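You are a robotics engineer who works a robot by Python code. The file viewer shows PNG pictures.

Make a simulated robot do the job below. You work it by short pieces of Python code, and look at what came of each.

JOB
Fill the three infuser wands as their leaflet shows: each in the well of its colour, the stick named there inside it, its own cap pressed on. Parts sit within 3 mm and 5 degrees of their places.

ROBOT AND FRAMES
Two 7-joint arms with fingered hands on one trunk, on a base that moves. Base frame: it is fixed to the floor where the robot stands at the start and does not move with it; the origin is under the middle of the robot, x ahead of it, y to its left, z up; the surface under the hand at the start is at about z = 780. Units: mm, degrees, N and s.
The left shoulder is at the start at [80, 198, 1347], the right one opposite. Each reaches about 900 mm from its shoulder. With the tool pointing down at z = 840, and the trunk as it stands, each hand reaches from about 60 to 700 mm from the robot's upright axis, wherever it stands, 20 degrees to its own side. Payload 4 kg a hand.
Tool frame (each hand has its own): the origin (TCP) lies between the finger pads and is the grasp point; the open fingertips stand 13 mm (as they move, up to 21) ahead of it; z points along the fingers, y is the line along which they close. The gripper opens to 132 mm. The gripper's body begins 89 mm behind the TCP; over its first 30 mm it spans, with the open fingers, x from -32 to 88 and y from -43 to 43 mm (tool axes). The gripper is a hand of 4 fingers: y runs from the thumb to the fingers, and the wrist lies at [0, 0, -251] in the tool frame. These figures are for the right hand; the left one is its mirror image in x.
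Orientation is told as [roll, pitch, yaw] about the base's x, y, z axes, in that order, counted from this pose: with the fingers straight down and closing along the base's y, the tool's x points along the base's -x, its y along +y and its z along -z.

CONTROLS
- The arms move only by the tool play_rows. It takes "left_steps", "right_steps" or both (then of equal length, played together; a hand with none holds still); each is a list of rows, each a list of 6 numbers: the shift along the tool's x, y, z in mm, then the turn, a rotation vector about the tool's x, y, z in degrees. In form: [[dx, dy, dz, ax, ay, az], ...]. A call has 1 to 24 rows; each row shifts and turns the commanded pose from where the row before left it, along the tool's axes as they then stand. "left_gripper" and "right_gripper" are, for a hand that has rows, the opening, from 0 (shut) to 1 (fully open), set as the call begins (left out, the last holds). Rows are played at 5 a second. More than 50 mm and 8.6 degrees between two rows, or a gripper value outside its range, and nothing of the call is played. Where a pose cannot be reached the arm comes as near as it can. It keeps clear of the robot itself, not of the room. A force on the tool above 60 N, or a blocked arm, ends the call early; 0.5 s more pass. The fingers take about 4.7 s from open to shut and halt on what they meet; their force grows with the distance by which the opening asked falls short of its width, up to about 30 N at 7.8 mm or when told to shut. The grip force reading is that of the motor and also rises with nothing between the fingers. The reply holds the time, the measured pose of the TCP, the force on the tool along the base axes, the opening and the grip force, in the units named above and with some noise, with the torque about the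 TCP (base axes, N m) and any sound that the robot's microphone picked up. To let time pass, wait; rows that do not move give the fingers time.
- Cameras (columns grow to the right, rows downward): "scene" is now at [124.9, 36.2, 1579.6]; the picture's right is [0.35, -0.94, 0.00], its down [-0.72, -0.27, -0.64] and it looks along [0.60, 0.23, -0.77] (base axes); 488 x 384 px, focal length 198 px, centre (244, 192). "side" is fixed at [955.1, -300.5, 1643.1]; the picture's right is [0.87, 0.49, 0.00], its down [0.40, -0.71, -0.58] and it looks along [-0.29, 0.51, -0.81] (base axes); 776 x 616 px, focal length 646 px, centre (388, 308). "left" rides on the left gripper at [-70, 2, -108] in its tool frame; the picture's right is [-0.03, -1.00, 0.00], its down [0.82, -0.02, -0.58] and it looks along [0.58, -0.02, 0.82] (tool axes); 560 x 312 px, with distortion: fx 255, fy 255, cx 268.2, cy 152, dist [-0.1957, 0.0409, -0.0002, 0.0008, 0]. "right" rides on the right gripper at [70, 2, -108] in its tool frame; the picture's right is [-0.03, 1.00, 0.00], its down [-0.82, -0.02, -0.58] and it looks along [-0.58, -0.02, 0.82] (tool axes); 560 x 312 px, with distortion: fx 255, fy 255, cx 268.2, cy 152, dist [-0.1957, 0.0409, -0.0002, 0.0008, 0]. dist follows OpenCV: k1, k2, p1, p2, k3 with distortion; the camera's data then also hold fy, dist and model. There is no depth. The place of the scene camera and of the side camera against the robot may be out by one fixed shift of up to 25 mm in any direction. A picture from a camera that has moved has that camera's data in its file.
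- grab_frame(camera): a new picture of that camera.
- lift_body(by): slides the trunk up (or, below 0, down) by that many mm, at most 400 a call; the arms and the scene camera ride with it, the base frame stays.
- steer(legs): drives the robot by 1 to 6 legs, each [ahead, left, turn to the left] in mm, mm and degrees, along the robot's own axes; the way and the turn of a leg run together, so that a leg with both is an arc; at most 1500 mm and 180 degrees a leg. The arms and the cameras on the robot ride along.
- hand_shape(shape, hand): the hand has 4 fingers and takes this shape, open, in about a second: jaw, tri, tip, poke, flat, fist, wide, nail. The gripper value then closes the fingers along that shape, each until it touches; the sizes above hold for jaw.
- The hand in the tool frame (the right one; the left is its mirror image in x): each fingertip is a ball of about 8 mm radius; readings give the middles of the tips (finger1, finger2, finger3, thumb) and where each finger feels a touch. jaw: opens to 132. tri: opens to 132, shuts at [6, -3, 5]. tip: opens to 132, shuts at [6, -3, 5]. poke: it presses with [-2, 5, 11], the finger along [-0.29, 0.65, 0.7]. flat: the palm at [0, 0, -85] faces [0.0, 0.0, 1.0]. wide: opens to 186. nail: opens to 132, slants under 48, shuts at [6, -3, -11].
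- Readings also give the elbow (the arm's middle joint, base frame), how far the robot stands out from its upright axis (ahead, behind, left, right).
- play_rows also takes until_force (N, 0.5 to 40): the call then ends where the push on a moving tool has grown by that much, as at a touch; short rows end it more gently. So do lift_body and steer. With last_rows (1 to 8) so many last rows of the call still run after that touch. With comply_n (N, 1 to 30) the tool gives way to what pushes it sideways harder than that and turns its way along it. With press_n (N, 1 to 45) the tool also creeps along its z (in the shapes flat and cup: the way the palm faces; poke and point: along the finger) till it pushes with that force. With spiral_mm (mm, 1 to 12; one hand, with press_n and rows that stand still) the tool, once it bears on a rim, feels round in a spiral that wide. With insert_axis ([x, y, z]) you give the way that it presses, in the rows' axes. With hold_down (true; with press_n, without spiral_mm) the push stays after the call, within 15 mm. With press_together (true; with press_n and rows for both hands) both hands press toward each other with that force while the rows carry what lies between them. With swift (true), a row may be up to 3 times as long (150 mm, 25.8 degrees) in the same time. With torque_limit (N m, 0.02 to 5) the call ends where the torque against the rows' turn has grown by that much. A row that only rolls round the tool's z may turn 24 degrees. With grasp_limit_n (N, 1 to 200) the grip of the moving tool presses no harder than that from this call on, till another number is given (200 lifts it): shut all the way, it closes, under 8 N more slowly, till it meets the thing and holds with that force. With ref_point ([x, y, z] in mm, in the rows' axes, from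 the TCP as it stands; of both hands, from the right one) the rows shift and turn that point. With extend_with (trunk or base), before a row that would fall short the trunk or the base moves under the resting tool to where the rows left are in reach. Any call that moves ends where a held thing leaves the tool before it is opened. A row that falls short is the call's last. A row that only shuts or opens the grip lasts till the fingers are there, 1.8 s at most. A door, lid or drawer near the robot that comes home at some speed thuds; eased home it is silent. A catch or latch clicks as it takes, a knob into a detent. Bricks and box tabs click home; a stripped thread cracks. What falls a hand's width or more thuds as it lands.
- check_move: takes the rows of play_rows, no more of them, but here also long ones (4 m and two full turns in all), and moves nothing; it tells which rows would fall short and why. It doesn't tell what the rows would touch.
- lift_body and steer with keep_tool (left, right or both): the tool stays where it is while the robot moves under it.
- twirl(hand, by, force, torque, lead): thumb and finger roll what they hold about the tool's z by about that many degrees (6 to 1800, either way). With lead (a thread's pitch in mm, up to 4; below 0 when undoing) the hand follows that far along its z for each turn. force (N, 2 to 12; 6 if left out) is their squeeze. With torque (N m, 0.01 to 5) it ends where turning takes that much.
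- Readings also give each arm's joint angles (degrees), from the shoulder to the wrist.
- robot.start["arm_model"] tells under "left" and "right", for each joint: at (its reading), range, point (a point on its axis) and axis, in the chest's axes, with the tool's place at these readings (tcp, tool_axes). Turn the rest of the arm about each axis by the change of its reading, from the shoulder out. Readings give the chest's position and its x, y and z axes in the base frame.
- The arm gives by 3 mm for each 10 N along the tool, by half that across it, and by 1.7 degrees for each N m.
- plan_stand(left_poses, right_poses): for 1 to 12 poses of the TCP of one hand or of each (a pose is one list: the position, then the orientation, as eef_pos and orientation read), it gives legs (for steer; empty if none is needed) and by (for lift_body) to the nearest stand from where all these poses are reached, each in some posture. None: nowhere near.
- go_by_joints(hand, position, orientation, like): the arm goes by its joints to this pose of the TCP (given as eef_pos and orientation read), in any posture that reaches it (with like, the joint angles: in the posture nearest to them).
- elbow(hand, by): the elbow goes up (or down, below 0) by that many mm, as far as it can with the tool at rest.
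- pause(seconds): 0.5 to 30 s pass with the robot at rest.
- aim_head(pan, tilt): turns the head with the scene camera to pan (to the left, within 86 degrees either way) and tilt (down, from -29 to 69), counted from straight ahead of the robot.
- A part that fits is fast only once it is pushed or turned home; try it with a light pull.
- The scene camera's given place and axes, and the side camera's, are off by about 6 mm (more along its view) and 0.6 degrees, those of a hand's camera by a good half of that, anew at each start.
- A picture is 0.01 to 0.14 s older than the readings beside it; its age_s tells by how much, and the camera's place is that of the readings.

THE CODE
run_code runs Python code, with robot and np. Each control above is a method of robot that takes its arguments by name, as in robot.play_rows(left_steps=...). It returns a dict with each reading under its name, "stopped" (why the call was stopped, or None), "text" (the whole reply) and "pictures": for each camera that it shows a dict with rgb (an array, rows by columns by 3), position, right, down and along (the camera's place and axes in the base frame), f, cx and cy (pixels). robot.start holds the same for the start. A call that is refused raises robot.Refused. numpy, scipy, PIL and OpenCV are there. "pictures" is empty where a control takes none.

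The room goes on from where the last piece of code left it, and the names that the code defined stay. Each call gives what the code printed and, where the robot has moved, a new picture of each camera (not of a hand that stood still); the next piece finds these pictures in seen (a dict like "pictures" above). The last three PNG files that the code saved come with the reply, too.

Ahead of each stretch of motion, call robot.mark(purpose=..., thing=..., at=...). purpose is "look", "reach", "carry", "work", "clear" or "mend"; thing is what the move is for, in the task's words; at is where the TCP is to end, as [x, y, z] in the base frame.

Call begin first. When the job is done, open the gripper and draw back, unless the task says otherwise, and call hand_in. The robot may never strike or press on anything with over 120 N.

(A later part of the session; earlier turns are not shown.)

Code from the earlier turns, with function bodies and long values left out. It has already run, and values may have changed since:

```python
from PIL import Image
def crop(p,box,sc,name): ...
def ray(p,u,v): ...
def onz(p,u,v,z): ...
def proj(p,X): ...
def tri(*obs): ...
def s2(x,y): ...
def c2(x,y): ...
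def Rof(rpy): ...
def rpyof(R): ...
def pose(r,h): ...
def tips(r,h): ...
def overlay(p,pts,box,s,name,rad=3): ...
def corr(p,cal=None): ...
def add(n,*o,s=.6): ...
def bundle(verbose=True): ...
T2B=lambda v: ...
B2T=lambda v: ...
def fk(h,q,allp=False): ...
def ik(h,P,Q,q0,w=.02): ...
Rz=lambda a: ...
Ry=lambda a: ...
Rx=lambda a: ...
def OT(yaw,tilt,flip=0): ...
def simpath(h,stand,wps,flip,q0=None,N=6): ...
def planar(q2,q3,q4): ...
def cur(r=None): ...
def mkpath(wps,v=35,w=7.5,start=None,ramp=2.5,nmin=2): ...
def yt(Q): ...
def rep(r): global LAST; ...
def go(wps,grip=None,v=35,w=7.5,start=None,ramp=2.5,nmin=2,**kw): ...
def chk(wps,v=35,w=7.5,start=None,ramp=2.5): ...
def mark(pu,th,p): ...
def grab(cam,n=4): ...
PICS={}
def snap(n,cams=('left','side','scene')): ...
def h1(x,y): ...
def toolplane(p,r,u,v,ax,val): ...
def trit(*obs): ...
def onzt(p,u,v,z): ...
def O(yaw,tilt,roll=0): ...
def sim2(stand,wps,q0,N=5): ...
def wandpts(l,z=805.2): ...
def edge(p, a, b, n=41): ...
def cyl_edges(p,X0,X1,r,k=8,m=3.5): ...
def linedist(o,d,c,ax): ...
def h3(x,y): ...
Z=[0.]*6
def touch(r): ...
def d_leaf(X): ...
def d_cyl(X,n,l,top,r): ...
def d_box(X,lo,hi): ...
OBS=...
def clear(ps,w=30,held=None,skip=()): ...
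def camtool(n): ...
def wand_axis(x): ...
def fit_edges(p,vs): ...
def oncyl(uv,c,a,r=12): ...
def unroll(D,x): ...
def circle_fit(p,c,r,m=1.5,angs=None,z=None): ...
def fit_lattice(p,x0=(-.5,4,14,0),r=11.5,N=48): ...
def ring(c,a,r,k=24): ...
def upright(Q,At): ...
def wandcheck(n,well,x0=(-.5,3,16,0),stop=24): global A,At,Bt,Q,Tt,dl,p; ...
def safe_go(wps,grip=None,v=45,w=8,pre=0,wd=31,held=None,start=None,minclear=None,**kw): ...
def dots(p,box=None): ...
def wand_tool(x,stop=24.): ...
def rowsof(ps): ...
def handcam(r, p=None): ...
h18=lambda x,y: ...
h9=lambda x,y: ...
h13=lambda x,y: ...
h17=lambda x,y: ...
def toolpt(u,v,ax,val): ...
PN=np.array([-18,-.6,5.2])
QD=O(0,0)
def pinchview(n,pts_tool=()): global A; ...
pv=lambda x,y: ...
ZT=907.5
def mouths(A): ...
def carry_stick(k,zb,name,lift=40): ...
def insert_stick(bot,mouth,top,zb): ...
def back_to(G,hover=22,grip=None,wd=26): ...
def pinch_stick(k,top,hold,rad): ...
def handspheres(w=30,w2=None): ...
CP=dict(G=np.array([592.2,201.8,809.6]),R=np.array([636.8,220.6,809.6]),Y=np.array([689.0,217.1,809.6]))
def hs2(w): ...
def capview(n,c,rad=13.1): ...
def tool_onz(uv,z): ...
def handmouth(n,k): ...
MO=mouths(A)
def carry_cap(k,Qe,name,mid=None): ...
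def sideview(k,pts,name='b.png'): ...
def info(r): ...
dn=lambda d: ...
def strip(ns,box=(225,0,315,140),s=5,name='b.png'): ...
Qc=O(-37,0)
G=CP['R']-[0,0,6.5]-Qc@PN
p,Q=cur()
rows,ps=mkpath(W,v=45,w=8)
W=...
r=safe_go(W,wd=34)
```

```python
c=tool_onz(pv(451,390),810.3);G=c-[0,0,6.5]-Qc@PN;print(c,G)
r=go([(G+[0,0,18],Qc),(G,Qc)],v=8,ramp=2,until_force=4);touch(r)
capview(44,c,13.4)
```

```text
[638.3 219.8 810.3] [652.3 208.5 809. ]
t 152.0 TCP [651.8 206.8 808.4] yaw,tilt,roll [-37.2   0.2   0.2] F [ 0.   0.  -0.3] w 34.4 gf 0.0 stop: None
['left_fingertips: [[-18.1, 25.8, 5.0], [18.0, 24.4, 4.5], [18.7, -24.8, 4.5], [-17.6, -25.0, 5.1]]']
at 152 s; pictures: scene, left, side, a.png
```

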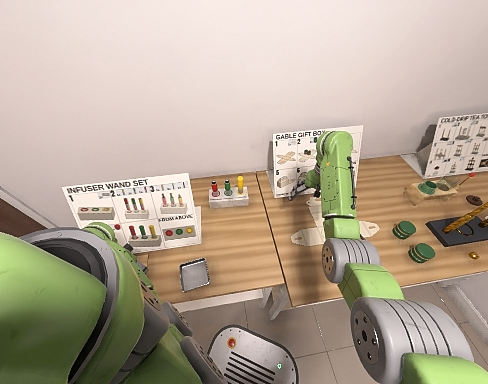

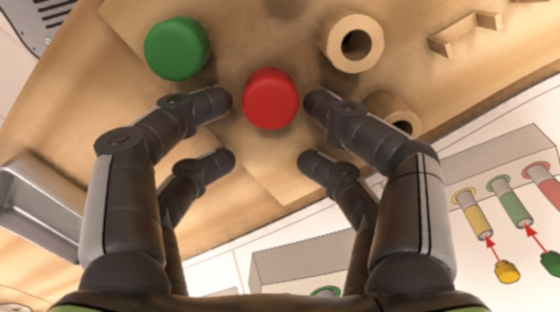

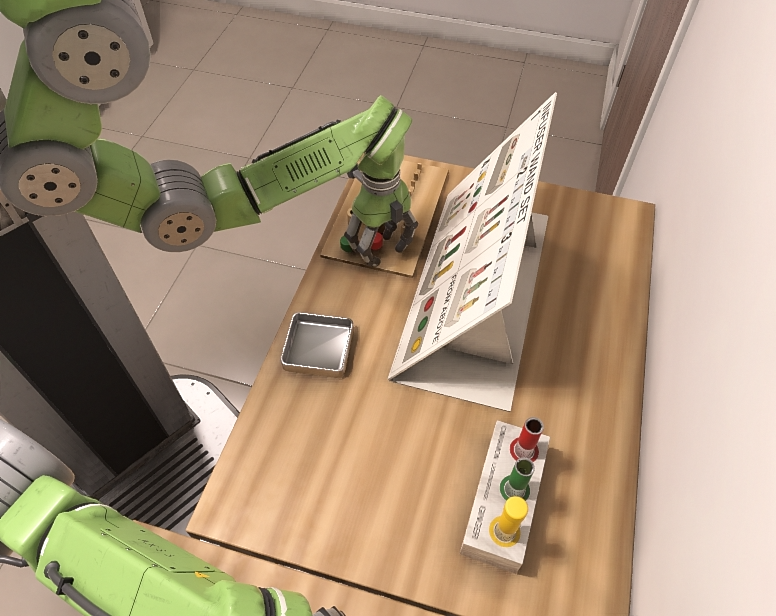

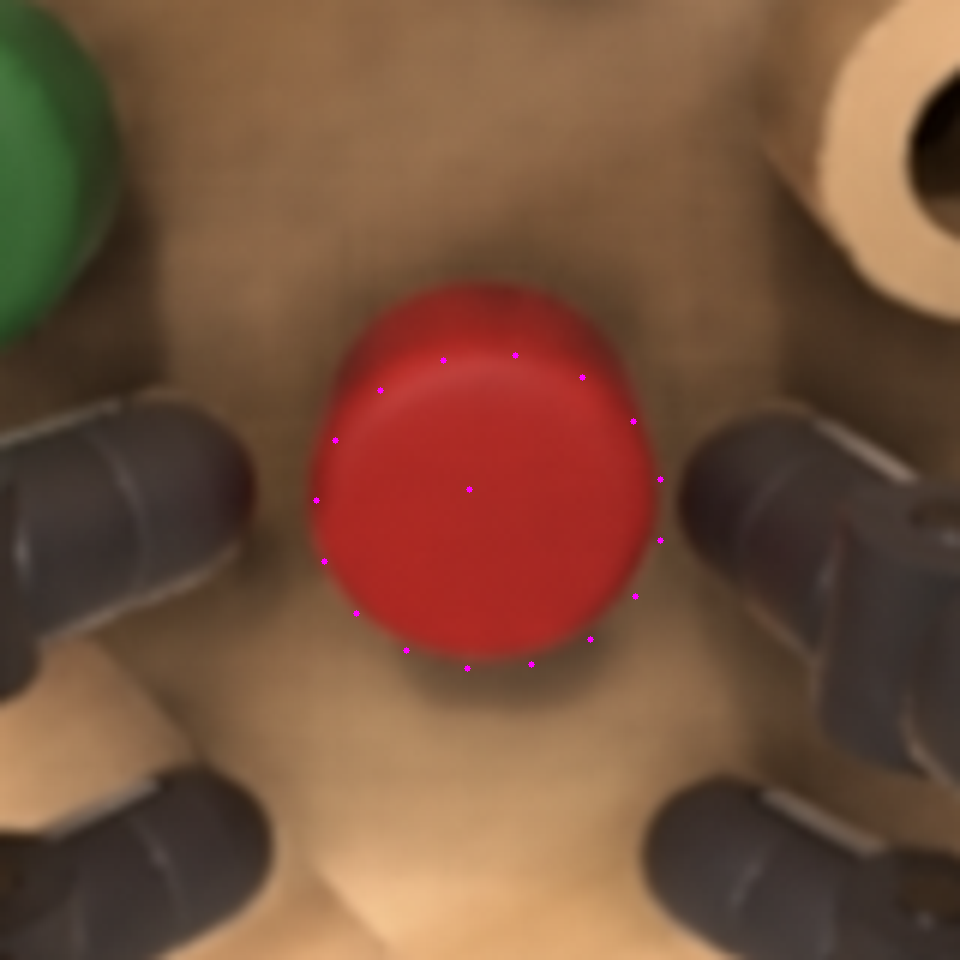

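```python
a=toolpt(*pv(484,505),2,-1.3);d=a-PN;print(d)
r=rep(robot.play_rows(left_steps=[[float(d[0]),float(d[1]),0,0,0,0]]))
r=rep(robot.play_rows(left_steps=[Z,Z],left_gripper=0,grasp_limit_n=12));touch(r)
capview(45,c,13.4);Image.open('a.png').save('c.png')
assert r['left_touch'][0] is not None and r['left_touch'][3] is not None and abs(r['left_touch'][0][0]+18.7)<2.2 and r['left_finger_force']>8
p,Q=cur();Ct=np.array([-18,-.3,-1.3]);Ca=Q[2].copy()
def carry_cap(k,Qe,name):
    p,Q=cur();held=np.array([np.r_[Ct-Ca*s,13] for s in (8,12)])
    hov=MO[k]+[0,0,24.5+14]-Qe@Ct
    W=[(p+[0,0,30],Q),((700,145,885),O(-15,0)),((738,0,920),O(-5,0)),((795,-150,940),Qe),((885,min(-155,hov[1]),hov[2]+10),Qe),(hov,Qe)]
    mark('carry',name,hov-[0,0,24]);r=safe_go(W,v=40,wd=22,held=held);touch(r);print(hov,r['left_joint angles'])
del OBS['cR']
carry_cap('R',O(0,0),'red cap onto the red wand')
capview(46,MO['R'],11.5);p,Q=cur()
sideview('R',ring(p+Q@Ct,Q@Ca,13.4)+ring(MO['R'],np.array([0,0,1.]),11.5))
```

```text
[-1.6 -1.1 -6.5]
t 152.6 TCP [651.5 208.7 808.2] yaw,tilt,roll [-37.3   0.2   0.2] F [-0.2  0.  -0.9] w 34.4 gf 0.1 stop: None
t 155.3 TCP [651.4 208.7 808.1] yaw,tilt,roll [-37.2   0.2   0.2] F [-0.4  0.8 -0.5] w 13.0 gf 11.3 stop: None
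['left_fingertips: [[-18.0, 20.9, 5.1], [18.4, 6.8, 4.8], [17.8, -3.4, 5.0], [-17.9, -16.0, 4.5]]', 'left_touch: [[-18.5, 15.3, 4.8], -, -, [-19.6, -10.9, 4.7]]']
{'leaf': (28, 10), 'tray': (86, 7), 'stand': (89, 19), 'table': (4, 0), 'wandG': (30, 17), 'wandY': (45, 16), 'wandR': (13, 19), 'hG': (45, 0), 'hR': (9, 0), 'hY': (10, 0), 'cG': (7, 0)}
19 every row is in reach
t 159.6 TCP [ 969.7 -110.5  942.8] yaw,tilt,roll [ 0.1 -0.2 -0.1] F [-0.7 -0.2  1.4] w 13.0 gf 12.2 stop: None
['left_fingertips: [[-18.3, 20.5, 4.8], [18.4, 6.8, 4.8], [17.8, -2.6, 5.7], [-17.9, -16.0, 4.5]]', 'left_touch: [[-18.7, 15.4, 5.1], -, -, [-18.3, -11.3, 5.1]]']
[ 967.6 -111.3  944.7] [19.0, 38.3, 39.2, 26.2, 132.7, 130.7, 53.4]
at 160 s; pictures: scene, left, side, c.png, a.png, b.png
```

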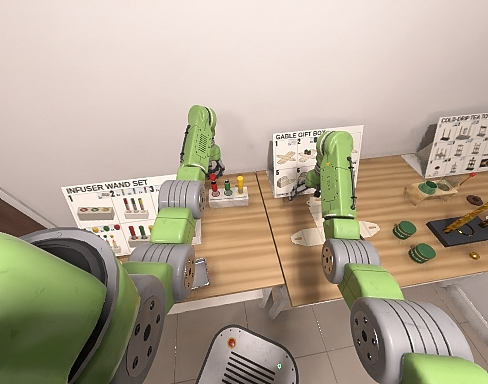

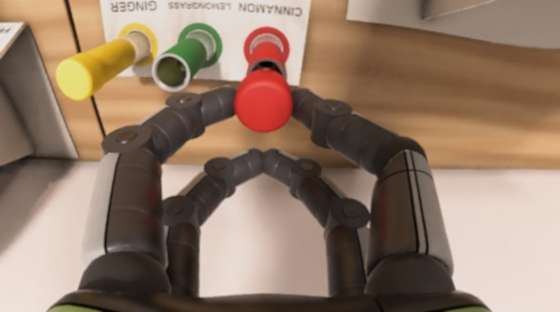

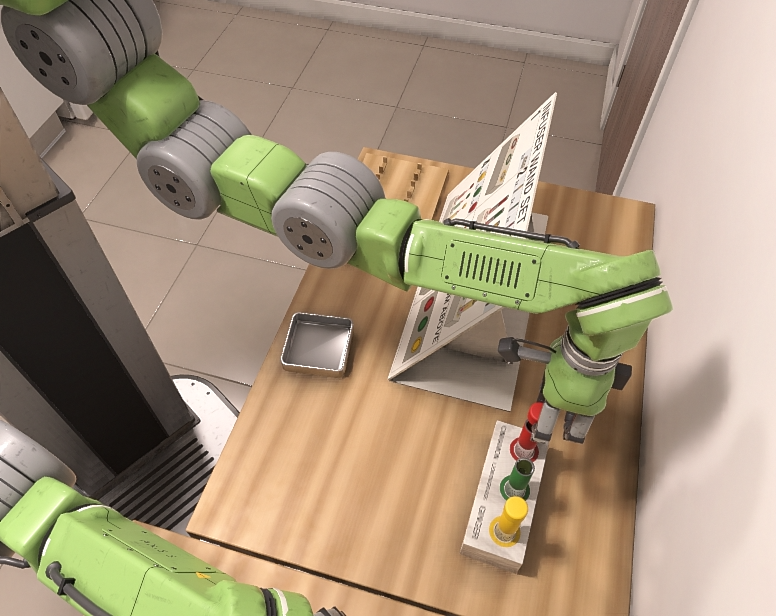

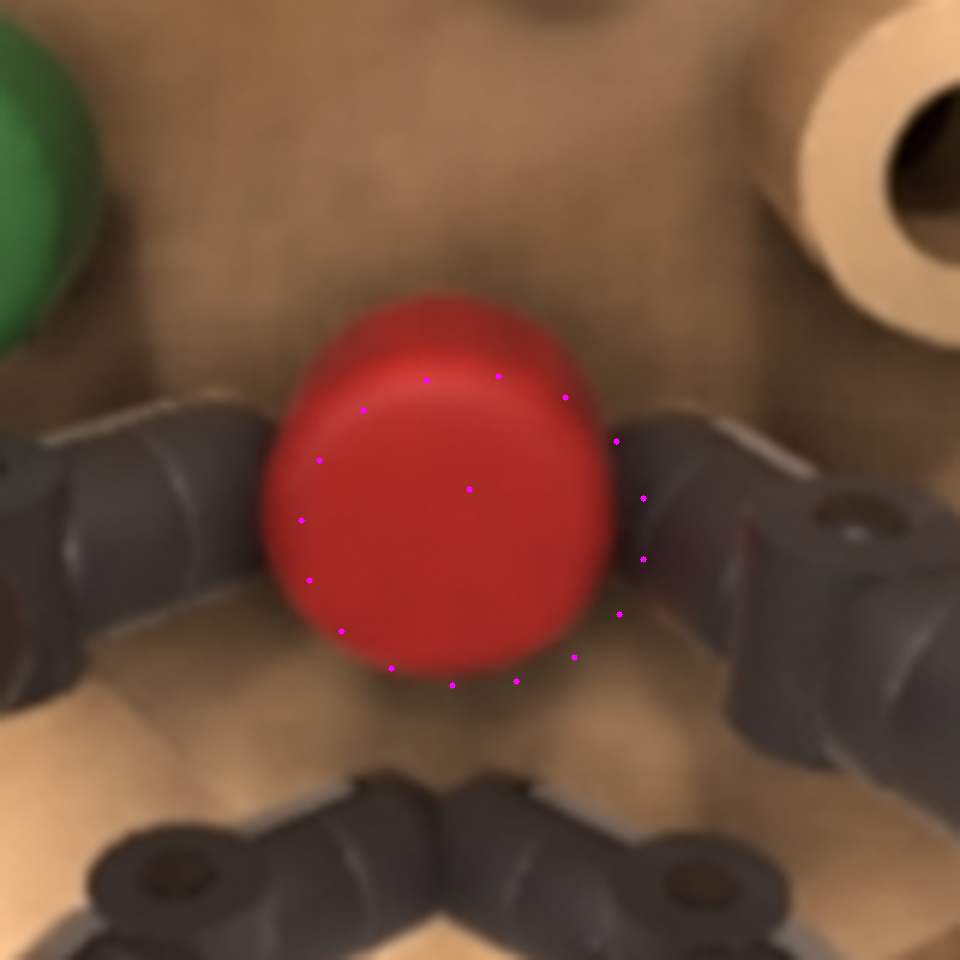

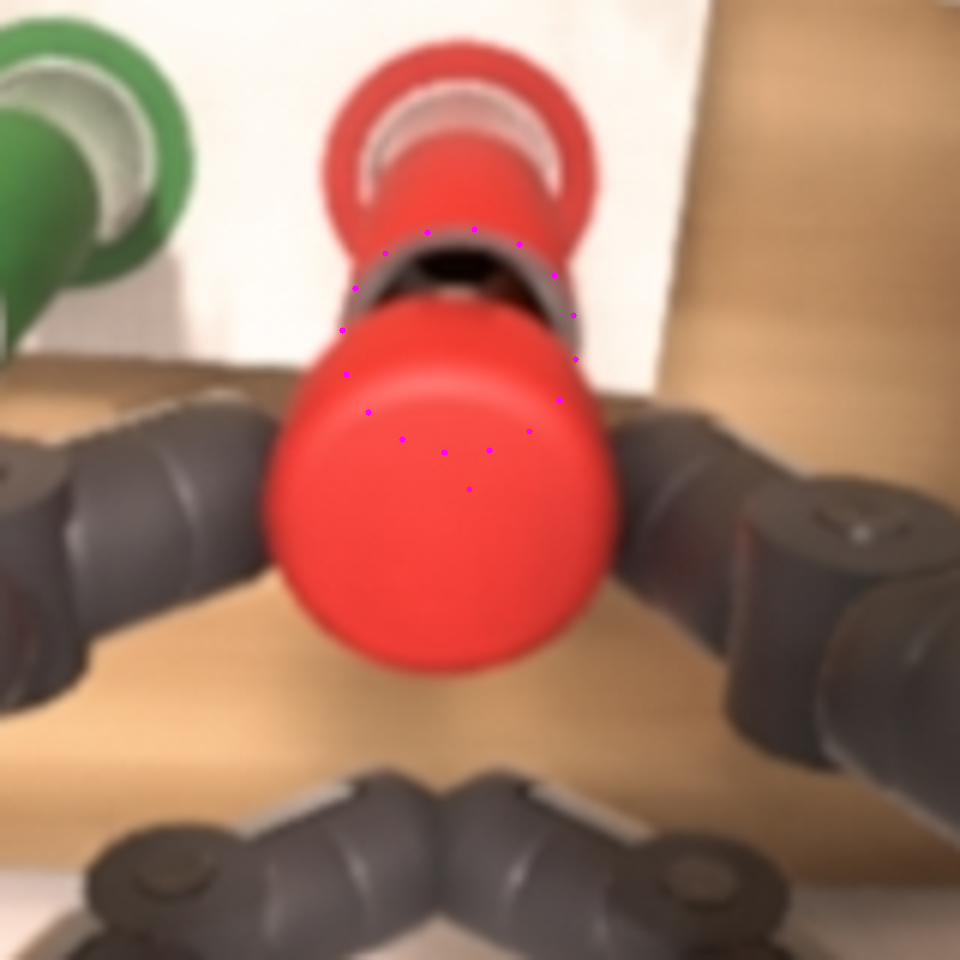

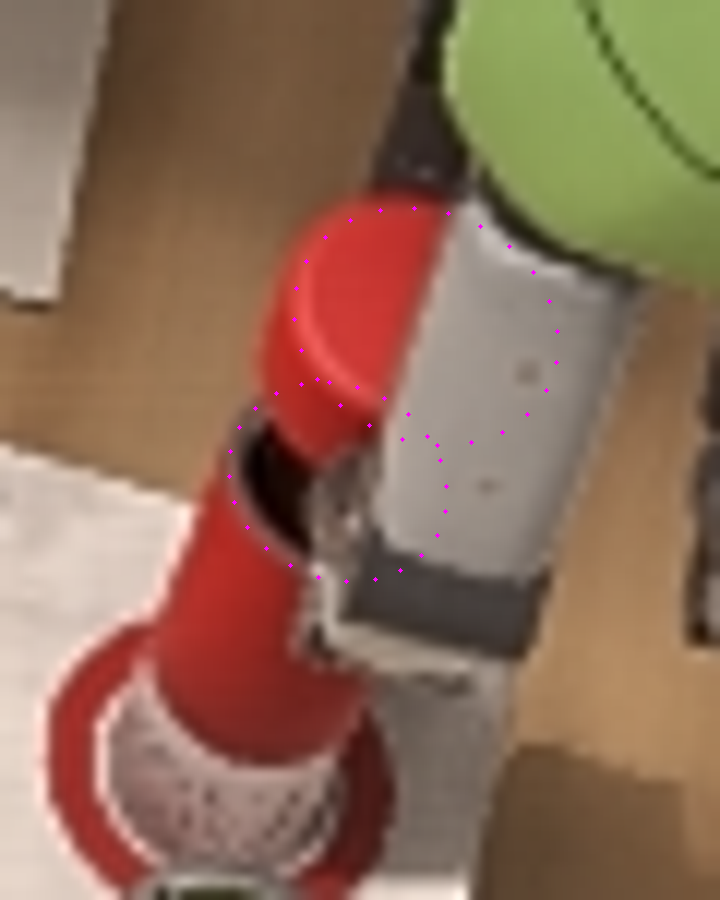

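```python
def lower_cap(k,capuv,mouthuv,zt=-1.8):
    global Ct
    p,Q=cur();Ct=toolpt(*pv(*capuv),2,zt);m=tool_onz(pv(*mouthuv),ZT);top=p+Q@Ct
    e=(m*.85+MO[k]*.15)-(top-24*(Q@Ca));print(Ct,m,top,e)
    r=go([(p+[e[0],e[1],e[2]+4],Q),(p+[e[0],e[1],e[2]-10],Q)],v=3,ramp=1.5,until_force=4);info(r)
mark('work','red cap pressed onto the red wand',cur()[0]-[0,0,23])
lower_cap('R',(441,520),(462,344))
capview(47,MO['R'],11.5);p,Q=cur();sideview('R',ring(MO['R']+[0,0,14],np.array([0,0,1.]),13.4))
```

```text
[-18.5   1.6  -1.8] [ 949.5 -110.7  907.5] [ 951.2 -112.1  944.7] [ -1.5   1.5 -13.2]
t 161.6 TCP [ 967.2 -109.6  920.4] yaw,tilt,roll [ 0.  -0.1  0. ] F [0.1 0.7 0.1] w 13.0 gf 12.3 stop: None
cap top [ 948.7 -111.2  922.2] meanF None []
['left_fingertips: [[-18.3, 20.5, 4.8], [18.4, 6.8, 4.8], [17.8, -2.6, 5.7], [-17.9, -16.0, 4.5]]', 'left_touch: [[-19.0, 14.5, 4.9], -, -, [-19.4, -10.8, 4.6]]']
at 162 s; pictures: scene, left, side, a.png, b.png
```

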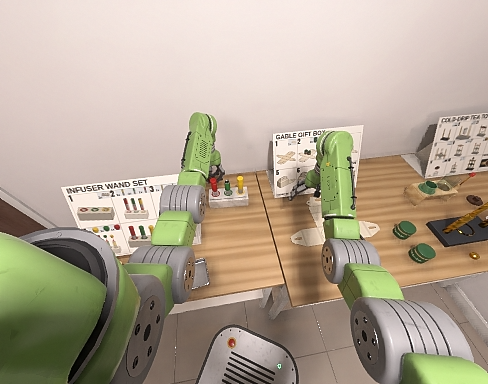

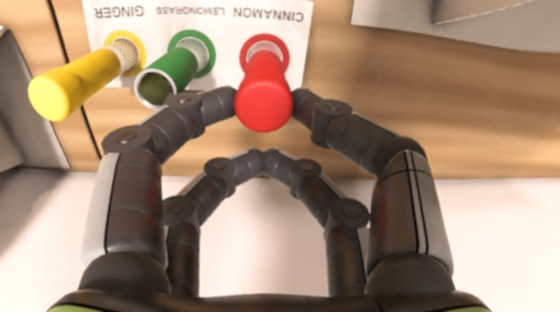

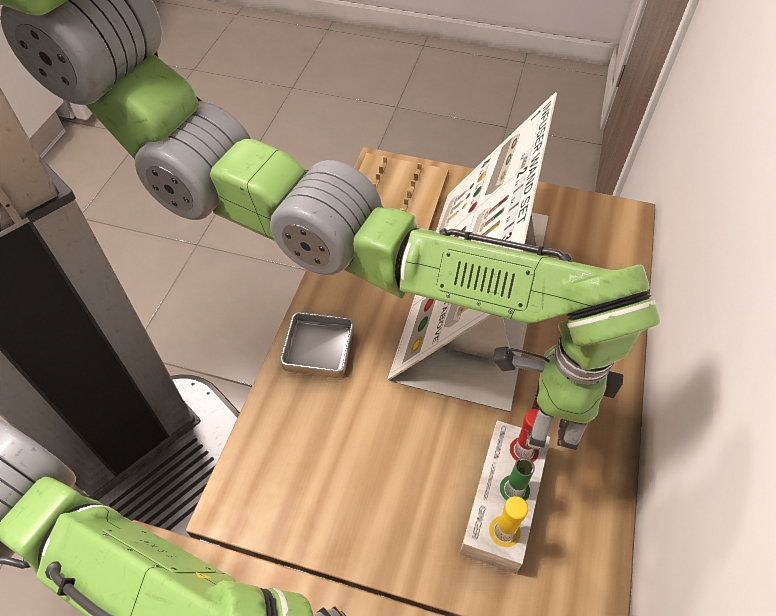

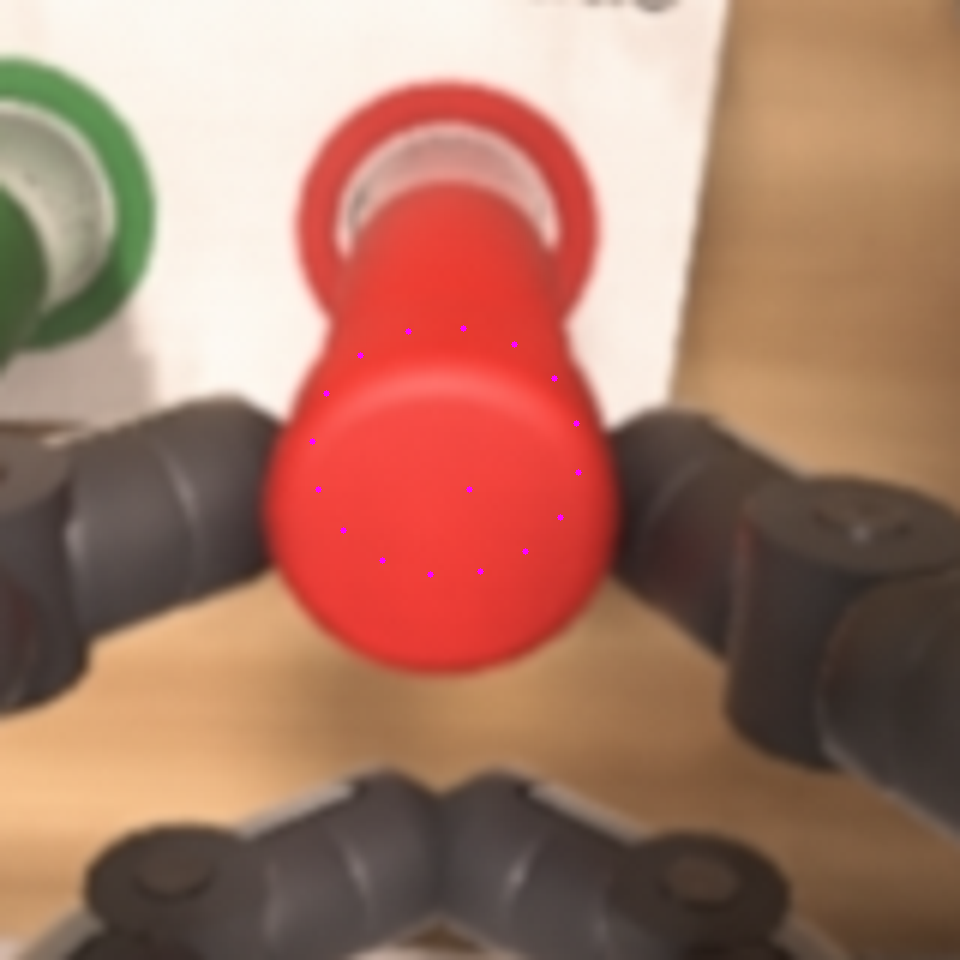

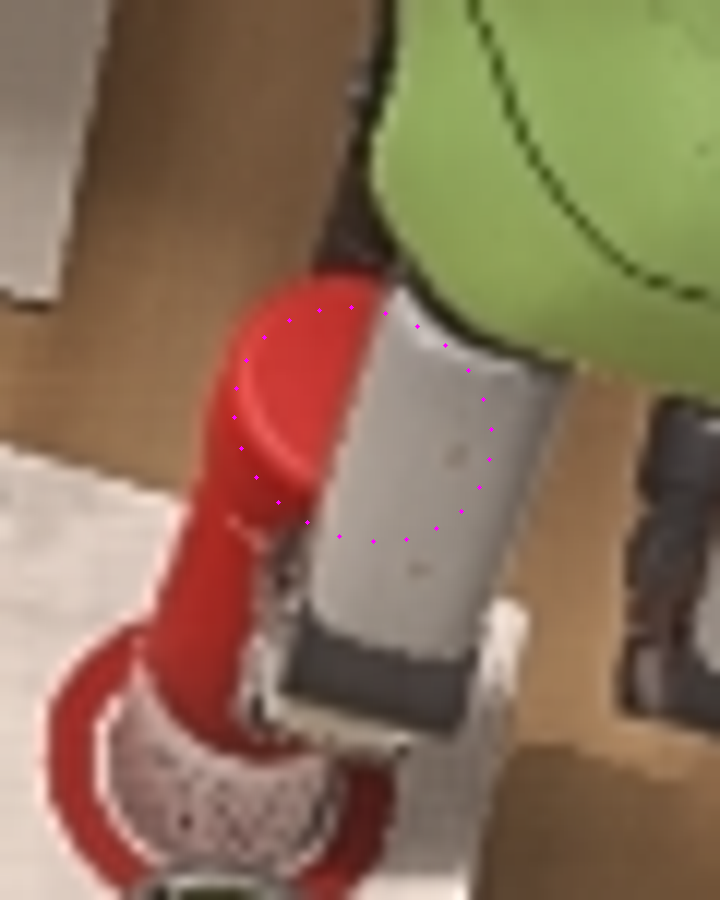

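```python
row=[*map(float,cur()[1].T@np.array([0.03,-.08,-1.3])),0,0,0]
r=rep(robot.play_rows(left_steps=[row]*9,until_force=14,grasp_limit_n=26));info(r)
capview(48,MO['R'],11.5);sideview('R',ring(MO['R']+[0,0,14],np.array([0,0,1.]),13.4))
```

```text
t 163.6 TCP [ 969.4 -110.1  914. ] yaw,tilt,roll [ 0.1 -0.1 -0.3] F [0.4 0.8 9.9] w 13.8 gf 25.4 stop: None
cap top [ 950.9 -111.7  915.8] meanF None ['heard: snap']
['left_fingertips: [[-18.1, 20.0, 3.3], [18.3, 6.7, 3.5], [18.0, -2.4, 4.0], [-17.9, -15.5, 3.8]]', 'left_touch: [[-19.2, 15.9, 3.4], -, -, [-19.3, -9.0, 4.5]]', 'heard: snap']
at 164 s; pictures: scene, left, side, a.png, b.png
```

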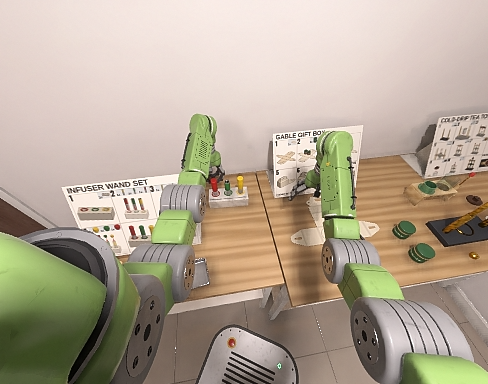

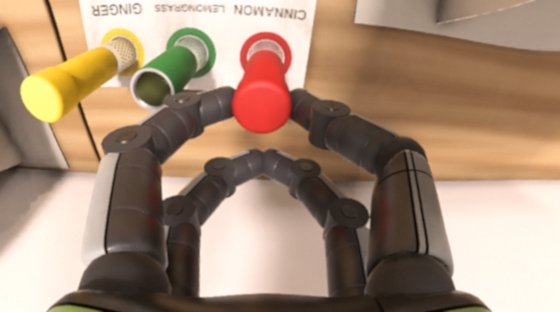

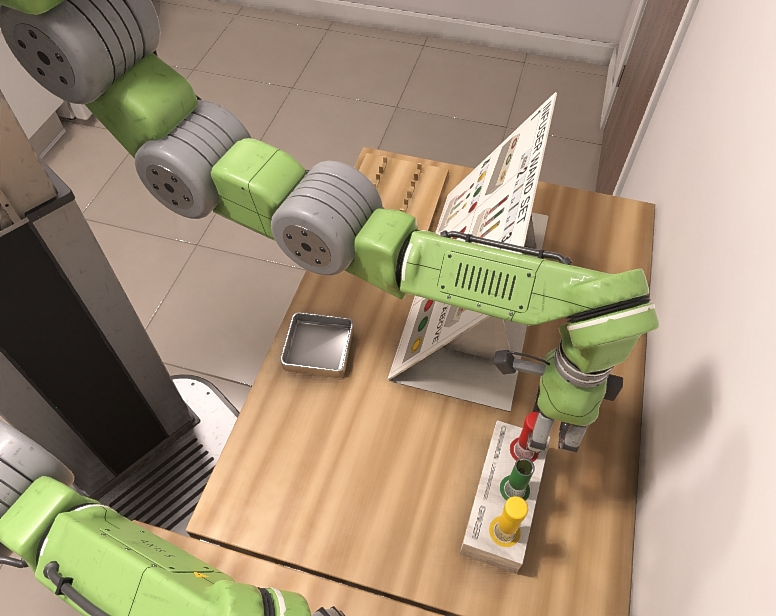

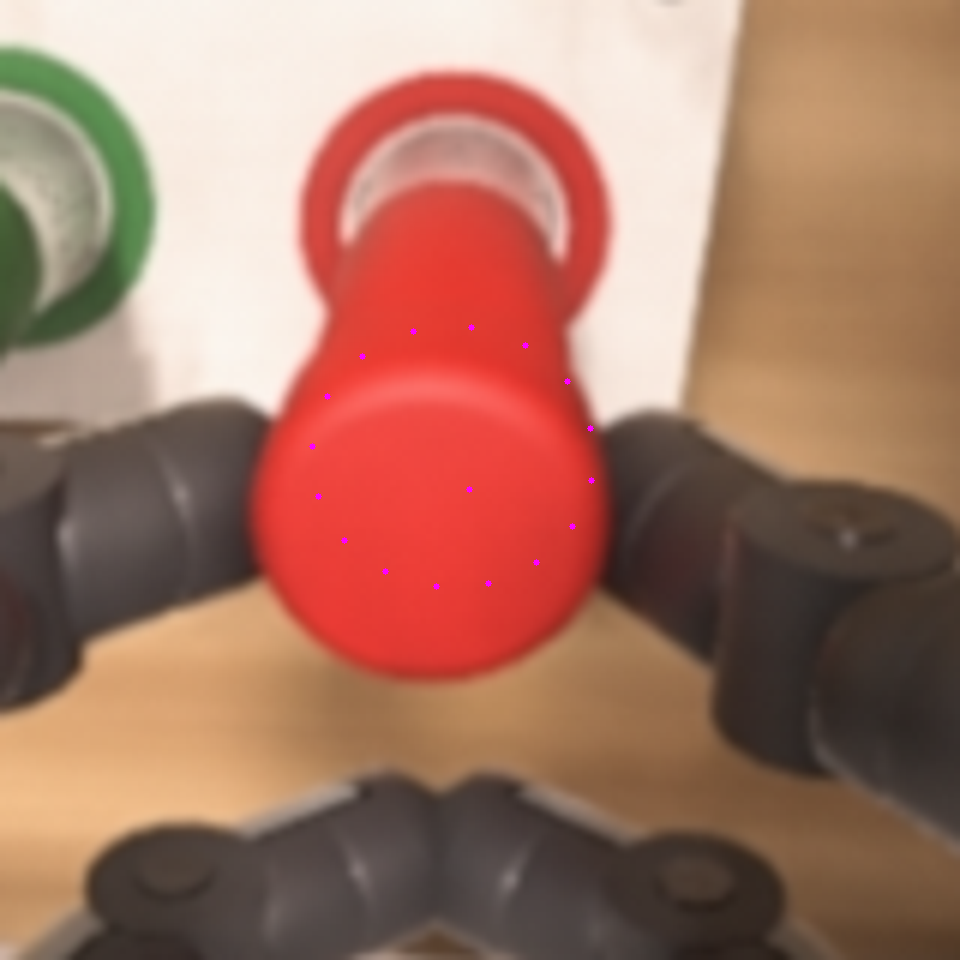

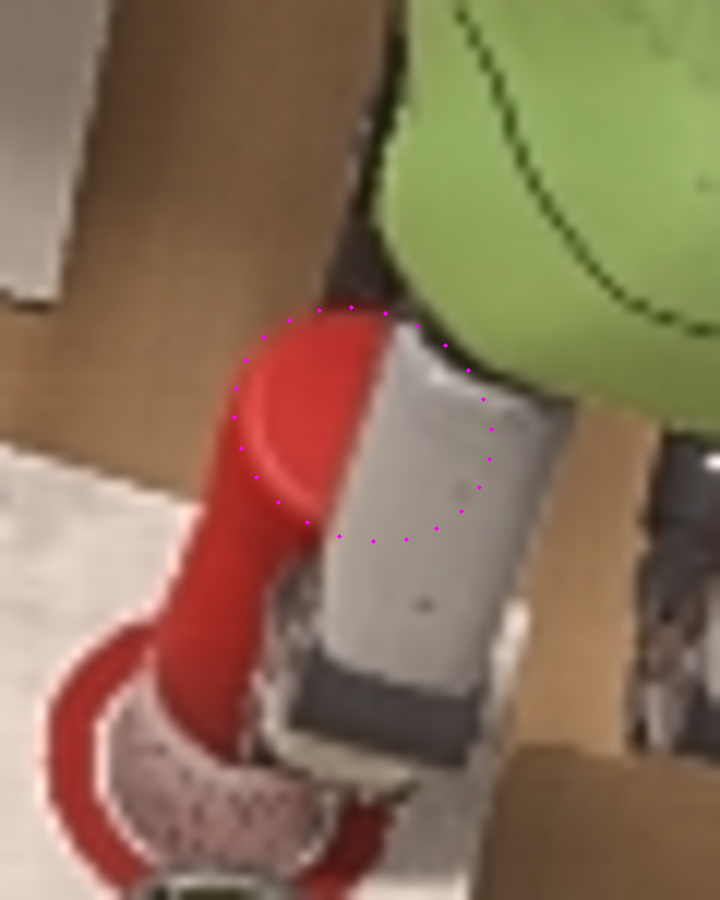

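```python
r=rep(robot.play_rows(left_steps=[dn(-3.2)]*4));info(r)
A=snap(49)
def sstrip(ns,k,name='b.png',s=8):
    u,v=proj(corr(A['side']),T2B(MO[k]));box=(int(u-26),int(v-26),int(u+24),int(v+40))
    Image.fromarray(np.hstack([np.array(Image.fromarray(PICS[n]['side']['rgb']).crop(box).resize((50*s,66*s),Image.BICUBIC)) for n in ns])).save(name)
sstrip([47,48,49],'R',s=10)
```

```text
t 164.9 TCP [ 969.  -109.7  921.5] yaw,tilt,roll [ 0.1 -0.1 -0.1] F [-0.2 -0.5  0.3] w 13.7 gf 26.4 stop: None
cap top [ 950.6 -111.3  923.3] meanF None []
['left_fingertips: [[-18.1, 20.0, 3.3], [18.3, 6.7, 3.5], [18.0, -2.4, 4.0], [-17.9, -15.5, 3.8]]', 'left_touch: [[-18.9, 16.2, 4.4], -, -, [-18.7, -9.9, 4.3]]']
at 165 s; pictures: scene, left, side, b.png
```

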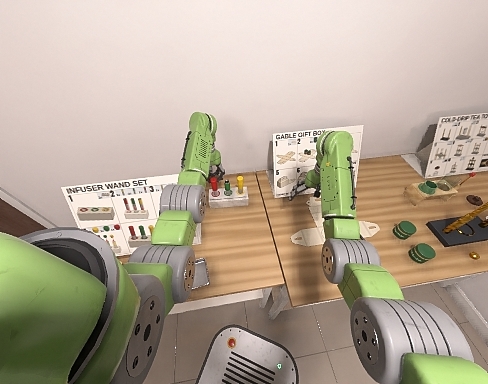

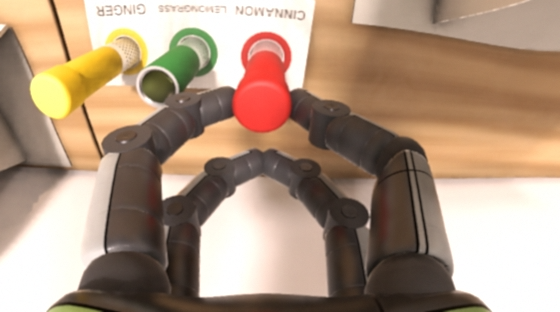

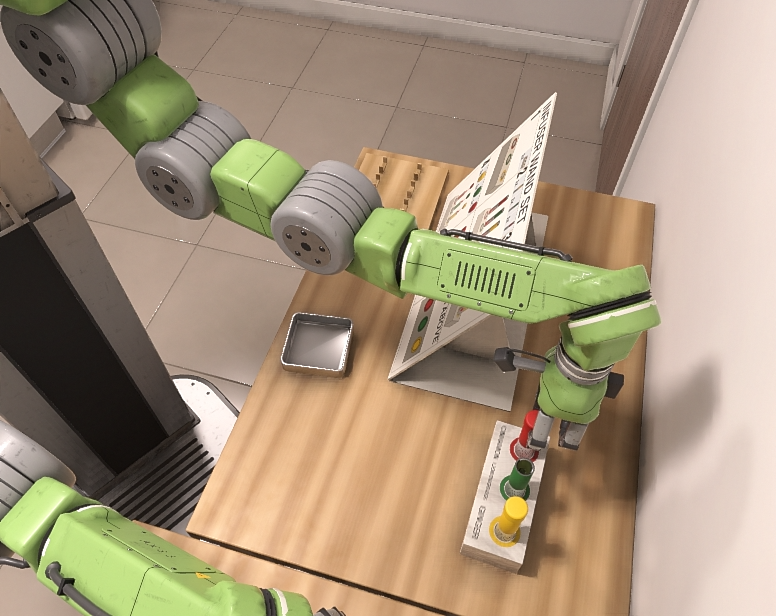

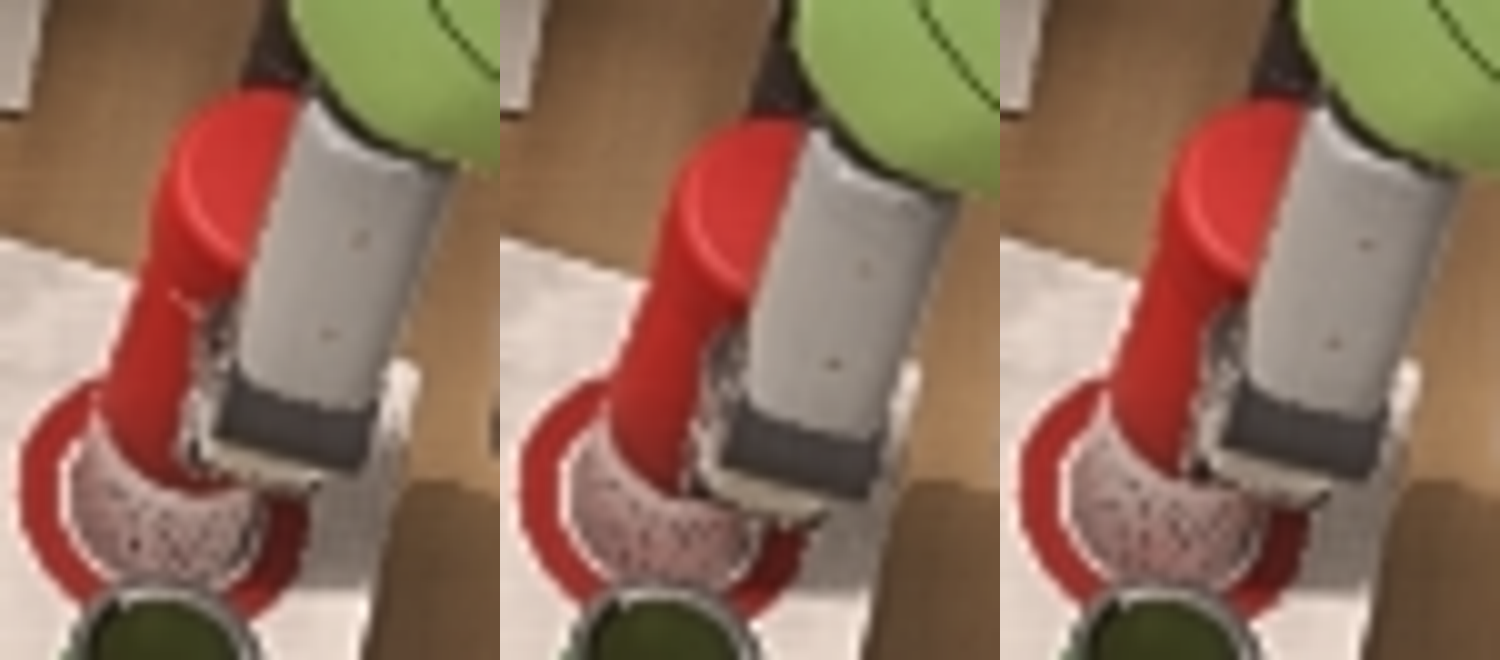

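```python
r=rep(robot.play_rows(left_steps=[dn(2.8)]*2));info(r)
mark('clear','red cap',cur()[0])
r=rep(robot.play_rows(left_steps=[Z],left_gripper=36/132));touch(r)
capview(50,MO['R']+[0,0,14],13.4);Image.open('a.png').save('c.png')
OBS['wandR']=lambda X:d_cyl(X,950,-111,922,13.4)
for yw in range(-60,31,10):
    Q=O(yw,0);G=MO['G']+[0,0,14-8.5]-Q@PN;s=hs2(35);X=G+s[:,:3]@Q.T
    d={n:(f(X)-s[:,3]).min() for n,f in OBS.items() if n in('wandR','wandY','leaf')};print(yw,{k:round(float(v),1) for k,v in d.items()})
Qc=O(-25,0);G=CP['G']-[0,0,6.5]-Qc@PN+[.4,0,0];p,Q=cur()
W=[(p+[0,0,32],Q),((870,-150,955),Q),((785,-138,938),QD),((738,0,920),O(-5,0)),((690,145,870),O(-15,0)),(G+[0,0,28],Qc)]
rows,ps=mkpath(W,v=45,w=8);clear(ps,36)
print(robot.check_move(left_steps=rows+[[0,0,28,0,0,0]])['text'].split('\n')[0])
```

```text
t 165.6 TCP [ 969.5 -110.1  915.6] yaw,tilt,roll [ 0.1 -0.2 -0.1] F [-0.7 -0.5 -0.6] w 13.7 gf 25.6 stop: None
cap top [ 951.  -111.7  917.5] meanF None []
['left_fingertips: [[-18.1, 20.0, 3.3], [18.3, 6.7, 3.5], [18.0, -2.4, 4.0], [-17.9, -15.5, 3.8]]', 'left_touch: [[-18.7, 16.5, 4.0], -, -, [-19.2, -10.5, 4.1]]']
t 167.1 TCP [ 969.3 -110.   915.4] yaw,tilt,roll [ 0.1 -0.2  0. ] F [ 0.2 -0.7 -0.9] w 37.5 gf 0.1 stop: None
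['left_fingertips: [[-17.8, 27.4, 5.0], [18.5, 25.9, 4.9], [17.1, -26.1, 4.5], [-17.7, -25.7, 5.0]]']
-60 {'leaf': 69.4, 'wandY': -8.0, 'wandR': 23.4}
-50 {'leaf': 72.8, 'wandY': -8.0, 'wandR': 16.9}
-40 {'leaf': 79.1, 'wandY': -5.9, 'wandR': 10.9}
-30 {'leaf': 87.5, 'wandY': -1.7, 'wandR': 5.7}
-20 {'leaf': 97.4, 'wandY': 1.9, 'wandR': 2.4}
-10 {'leaf': 108.2, 'wandY': 0.8, 'wandR': 1.3}
0 {'leaf': 110.3, 'wandY': 0.4, 'wandR': 1.0}
10 {'leaf': 108.5, 'wandY': 1.2, 'wandR': 1.8}
20 {'leaf': 107.6, 'wandY': 3.8, 'wandR': 0.6}
30 {'leaf': 107.6, 'wandY': 8.5, 'wandR': -4.4}
{'leaf': (29, 8), 'tray': (77, 13), 'stand': (70, 0), 'table': (44, 17), 'wandG': (10, 0), 'wandY': (49, 3), 'wandR': (4, 0), 'hG': (29, 17), 'hR': (32, 17), 'hY': (48, 16), 'cG': (17, 17)}
every row is in reach
at 167 s; pictures: scene, left, side, a.png, c.png
```

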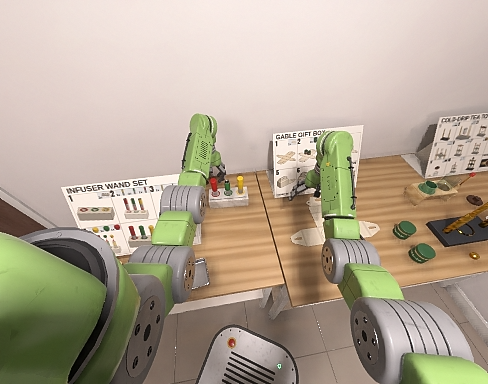

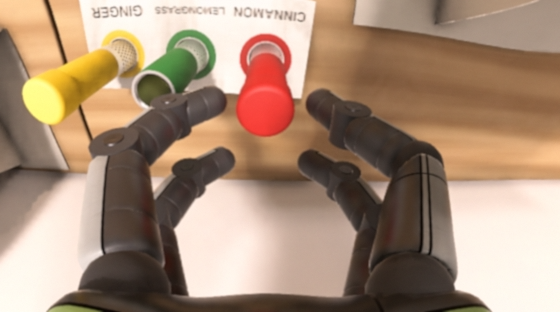

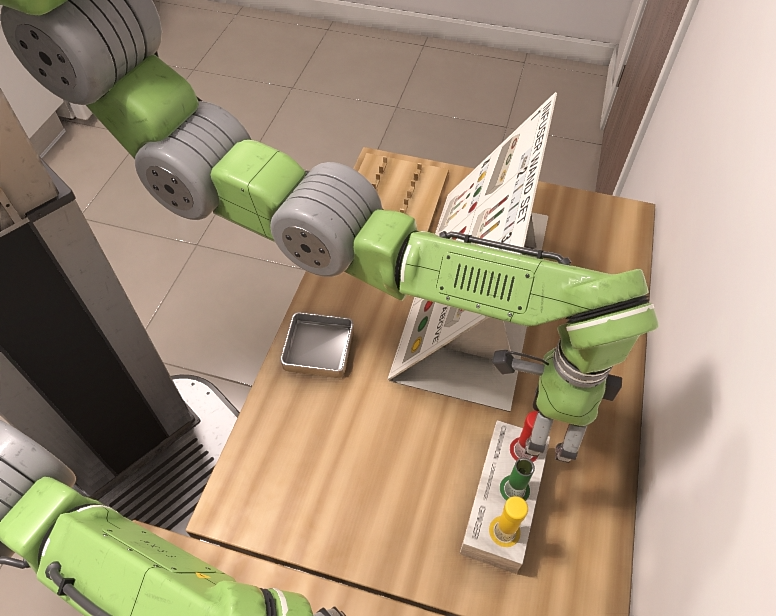

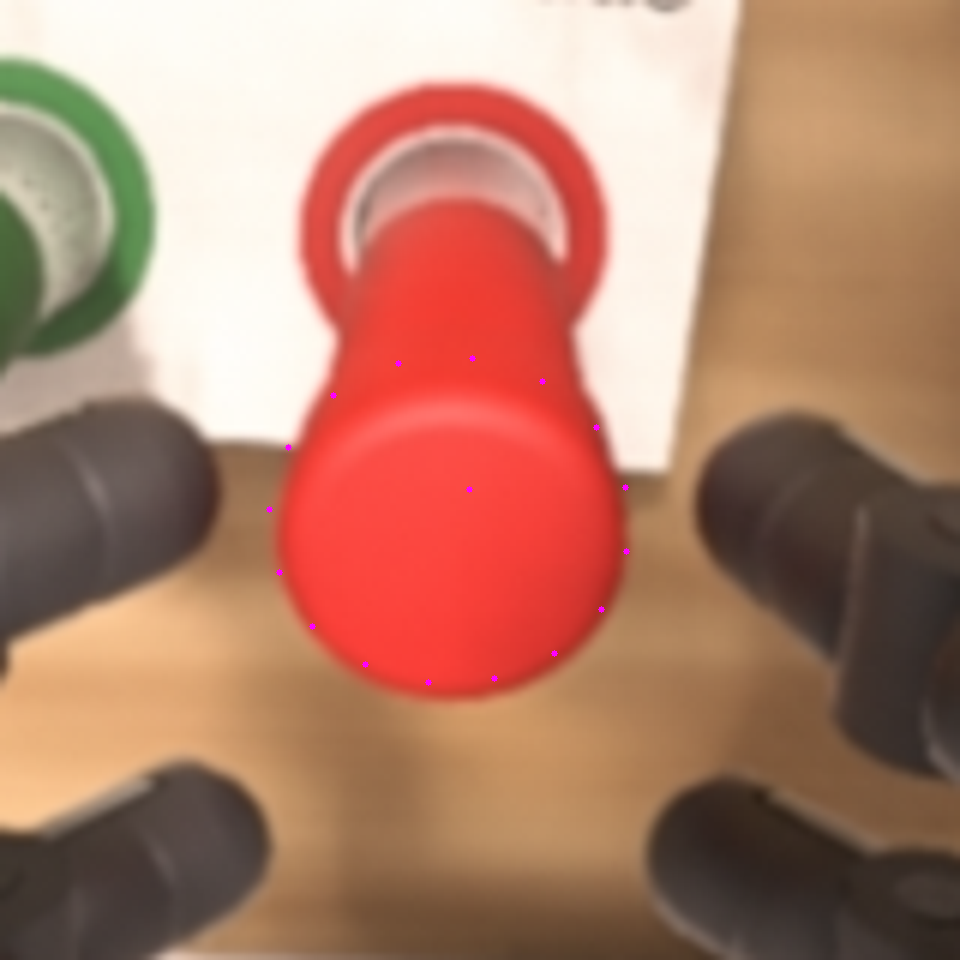

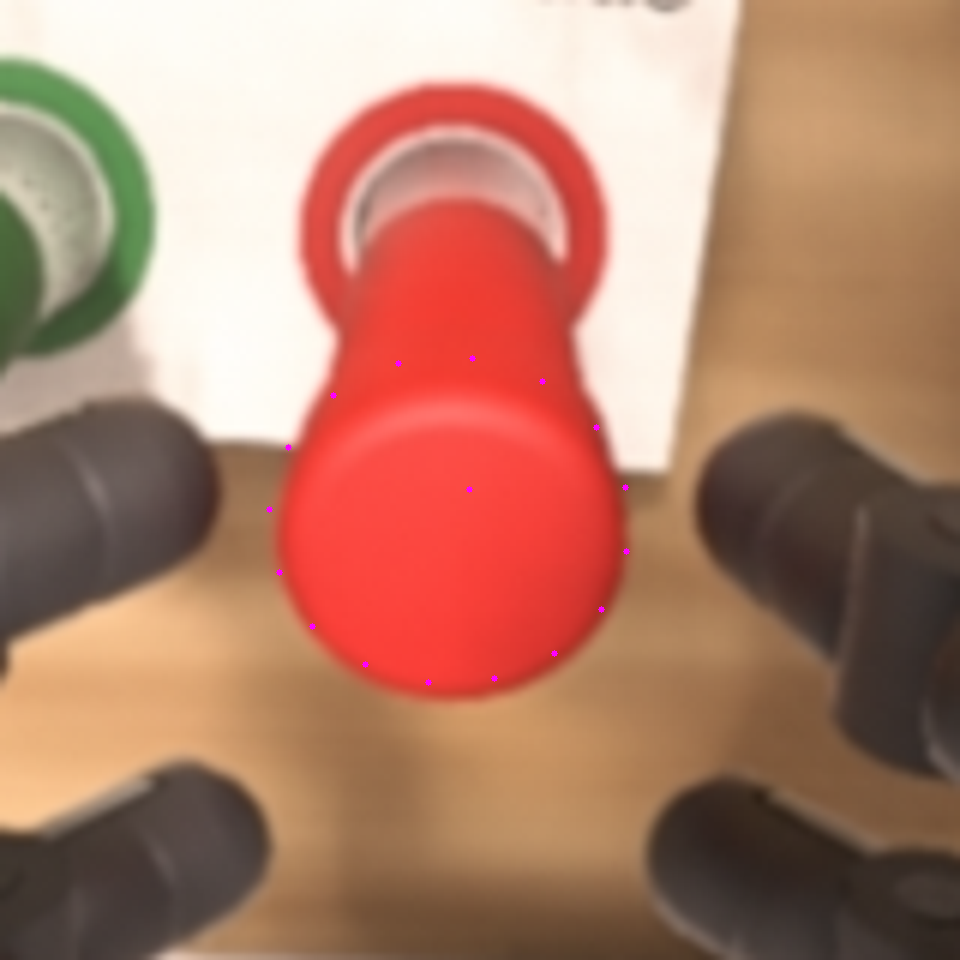

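```python
mark('reach','green cap',G)
r=safe_go(W,wd=36);print(G)
capview(51,CP['G'],13.4)
sideview('R',ring(MO['R']+[0,0,14],np.array([0,0,1.]),13.4))
```

```text
{'leaf': (29, 8), 'tray': (77, 13), 'stand': (70, 0), 'table': (44, 17), 'wandG': (10, 0), 'wandY': (49, 3), 'wandR': (4, 0), 'hG': (29, 17), 'hR': (32, 17), 'hY': (48, 16), 'cG': (17, 17)}
17 every row is in reach
t 170.9 TCP [606.2 192.3 839. ] yaw,tilt,roll [-25.2   0.5  -0.1] F [0.1 0.3 0.9] w 36.4 gf 0.0 stop: None
[608.9 193.3 809. ]
at 171 s; pictures: scene, left, side, a.png, b.png
```

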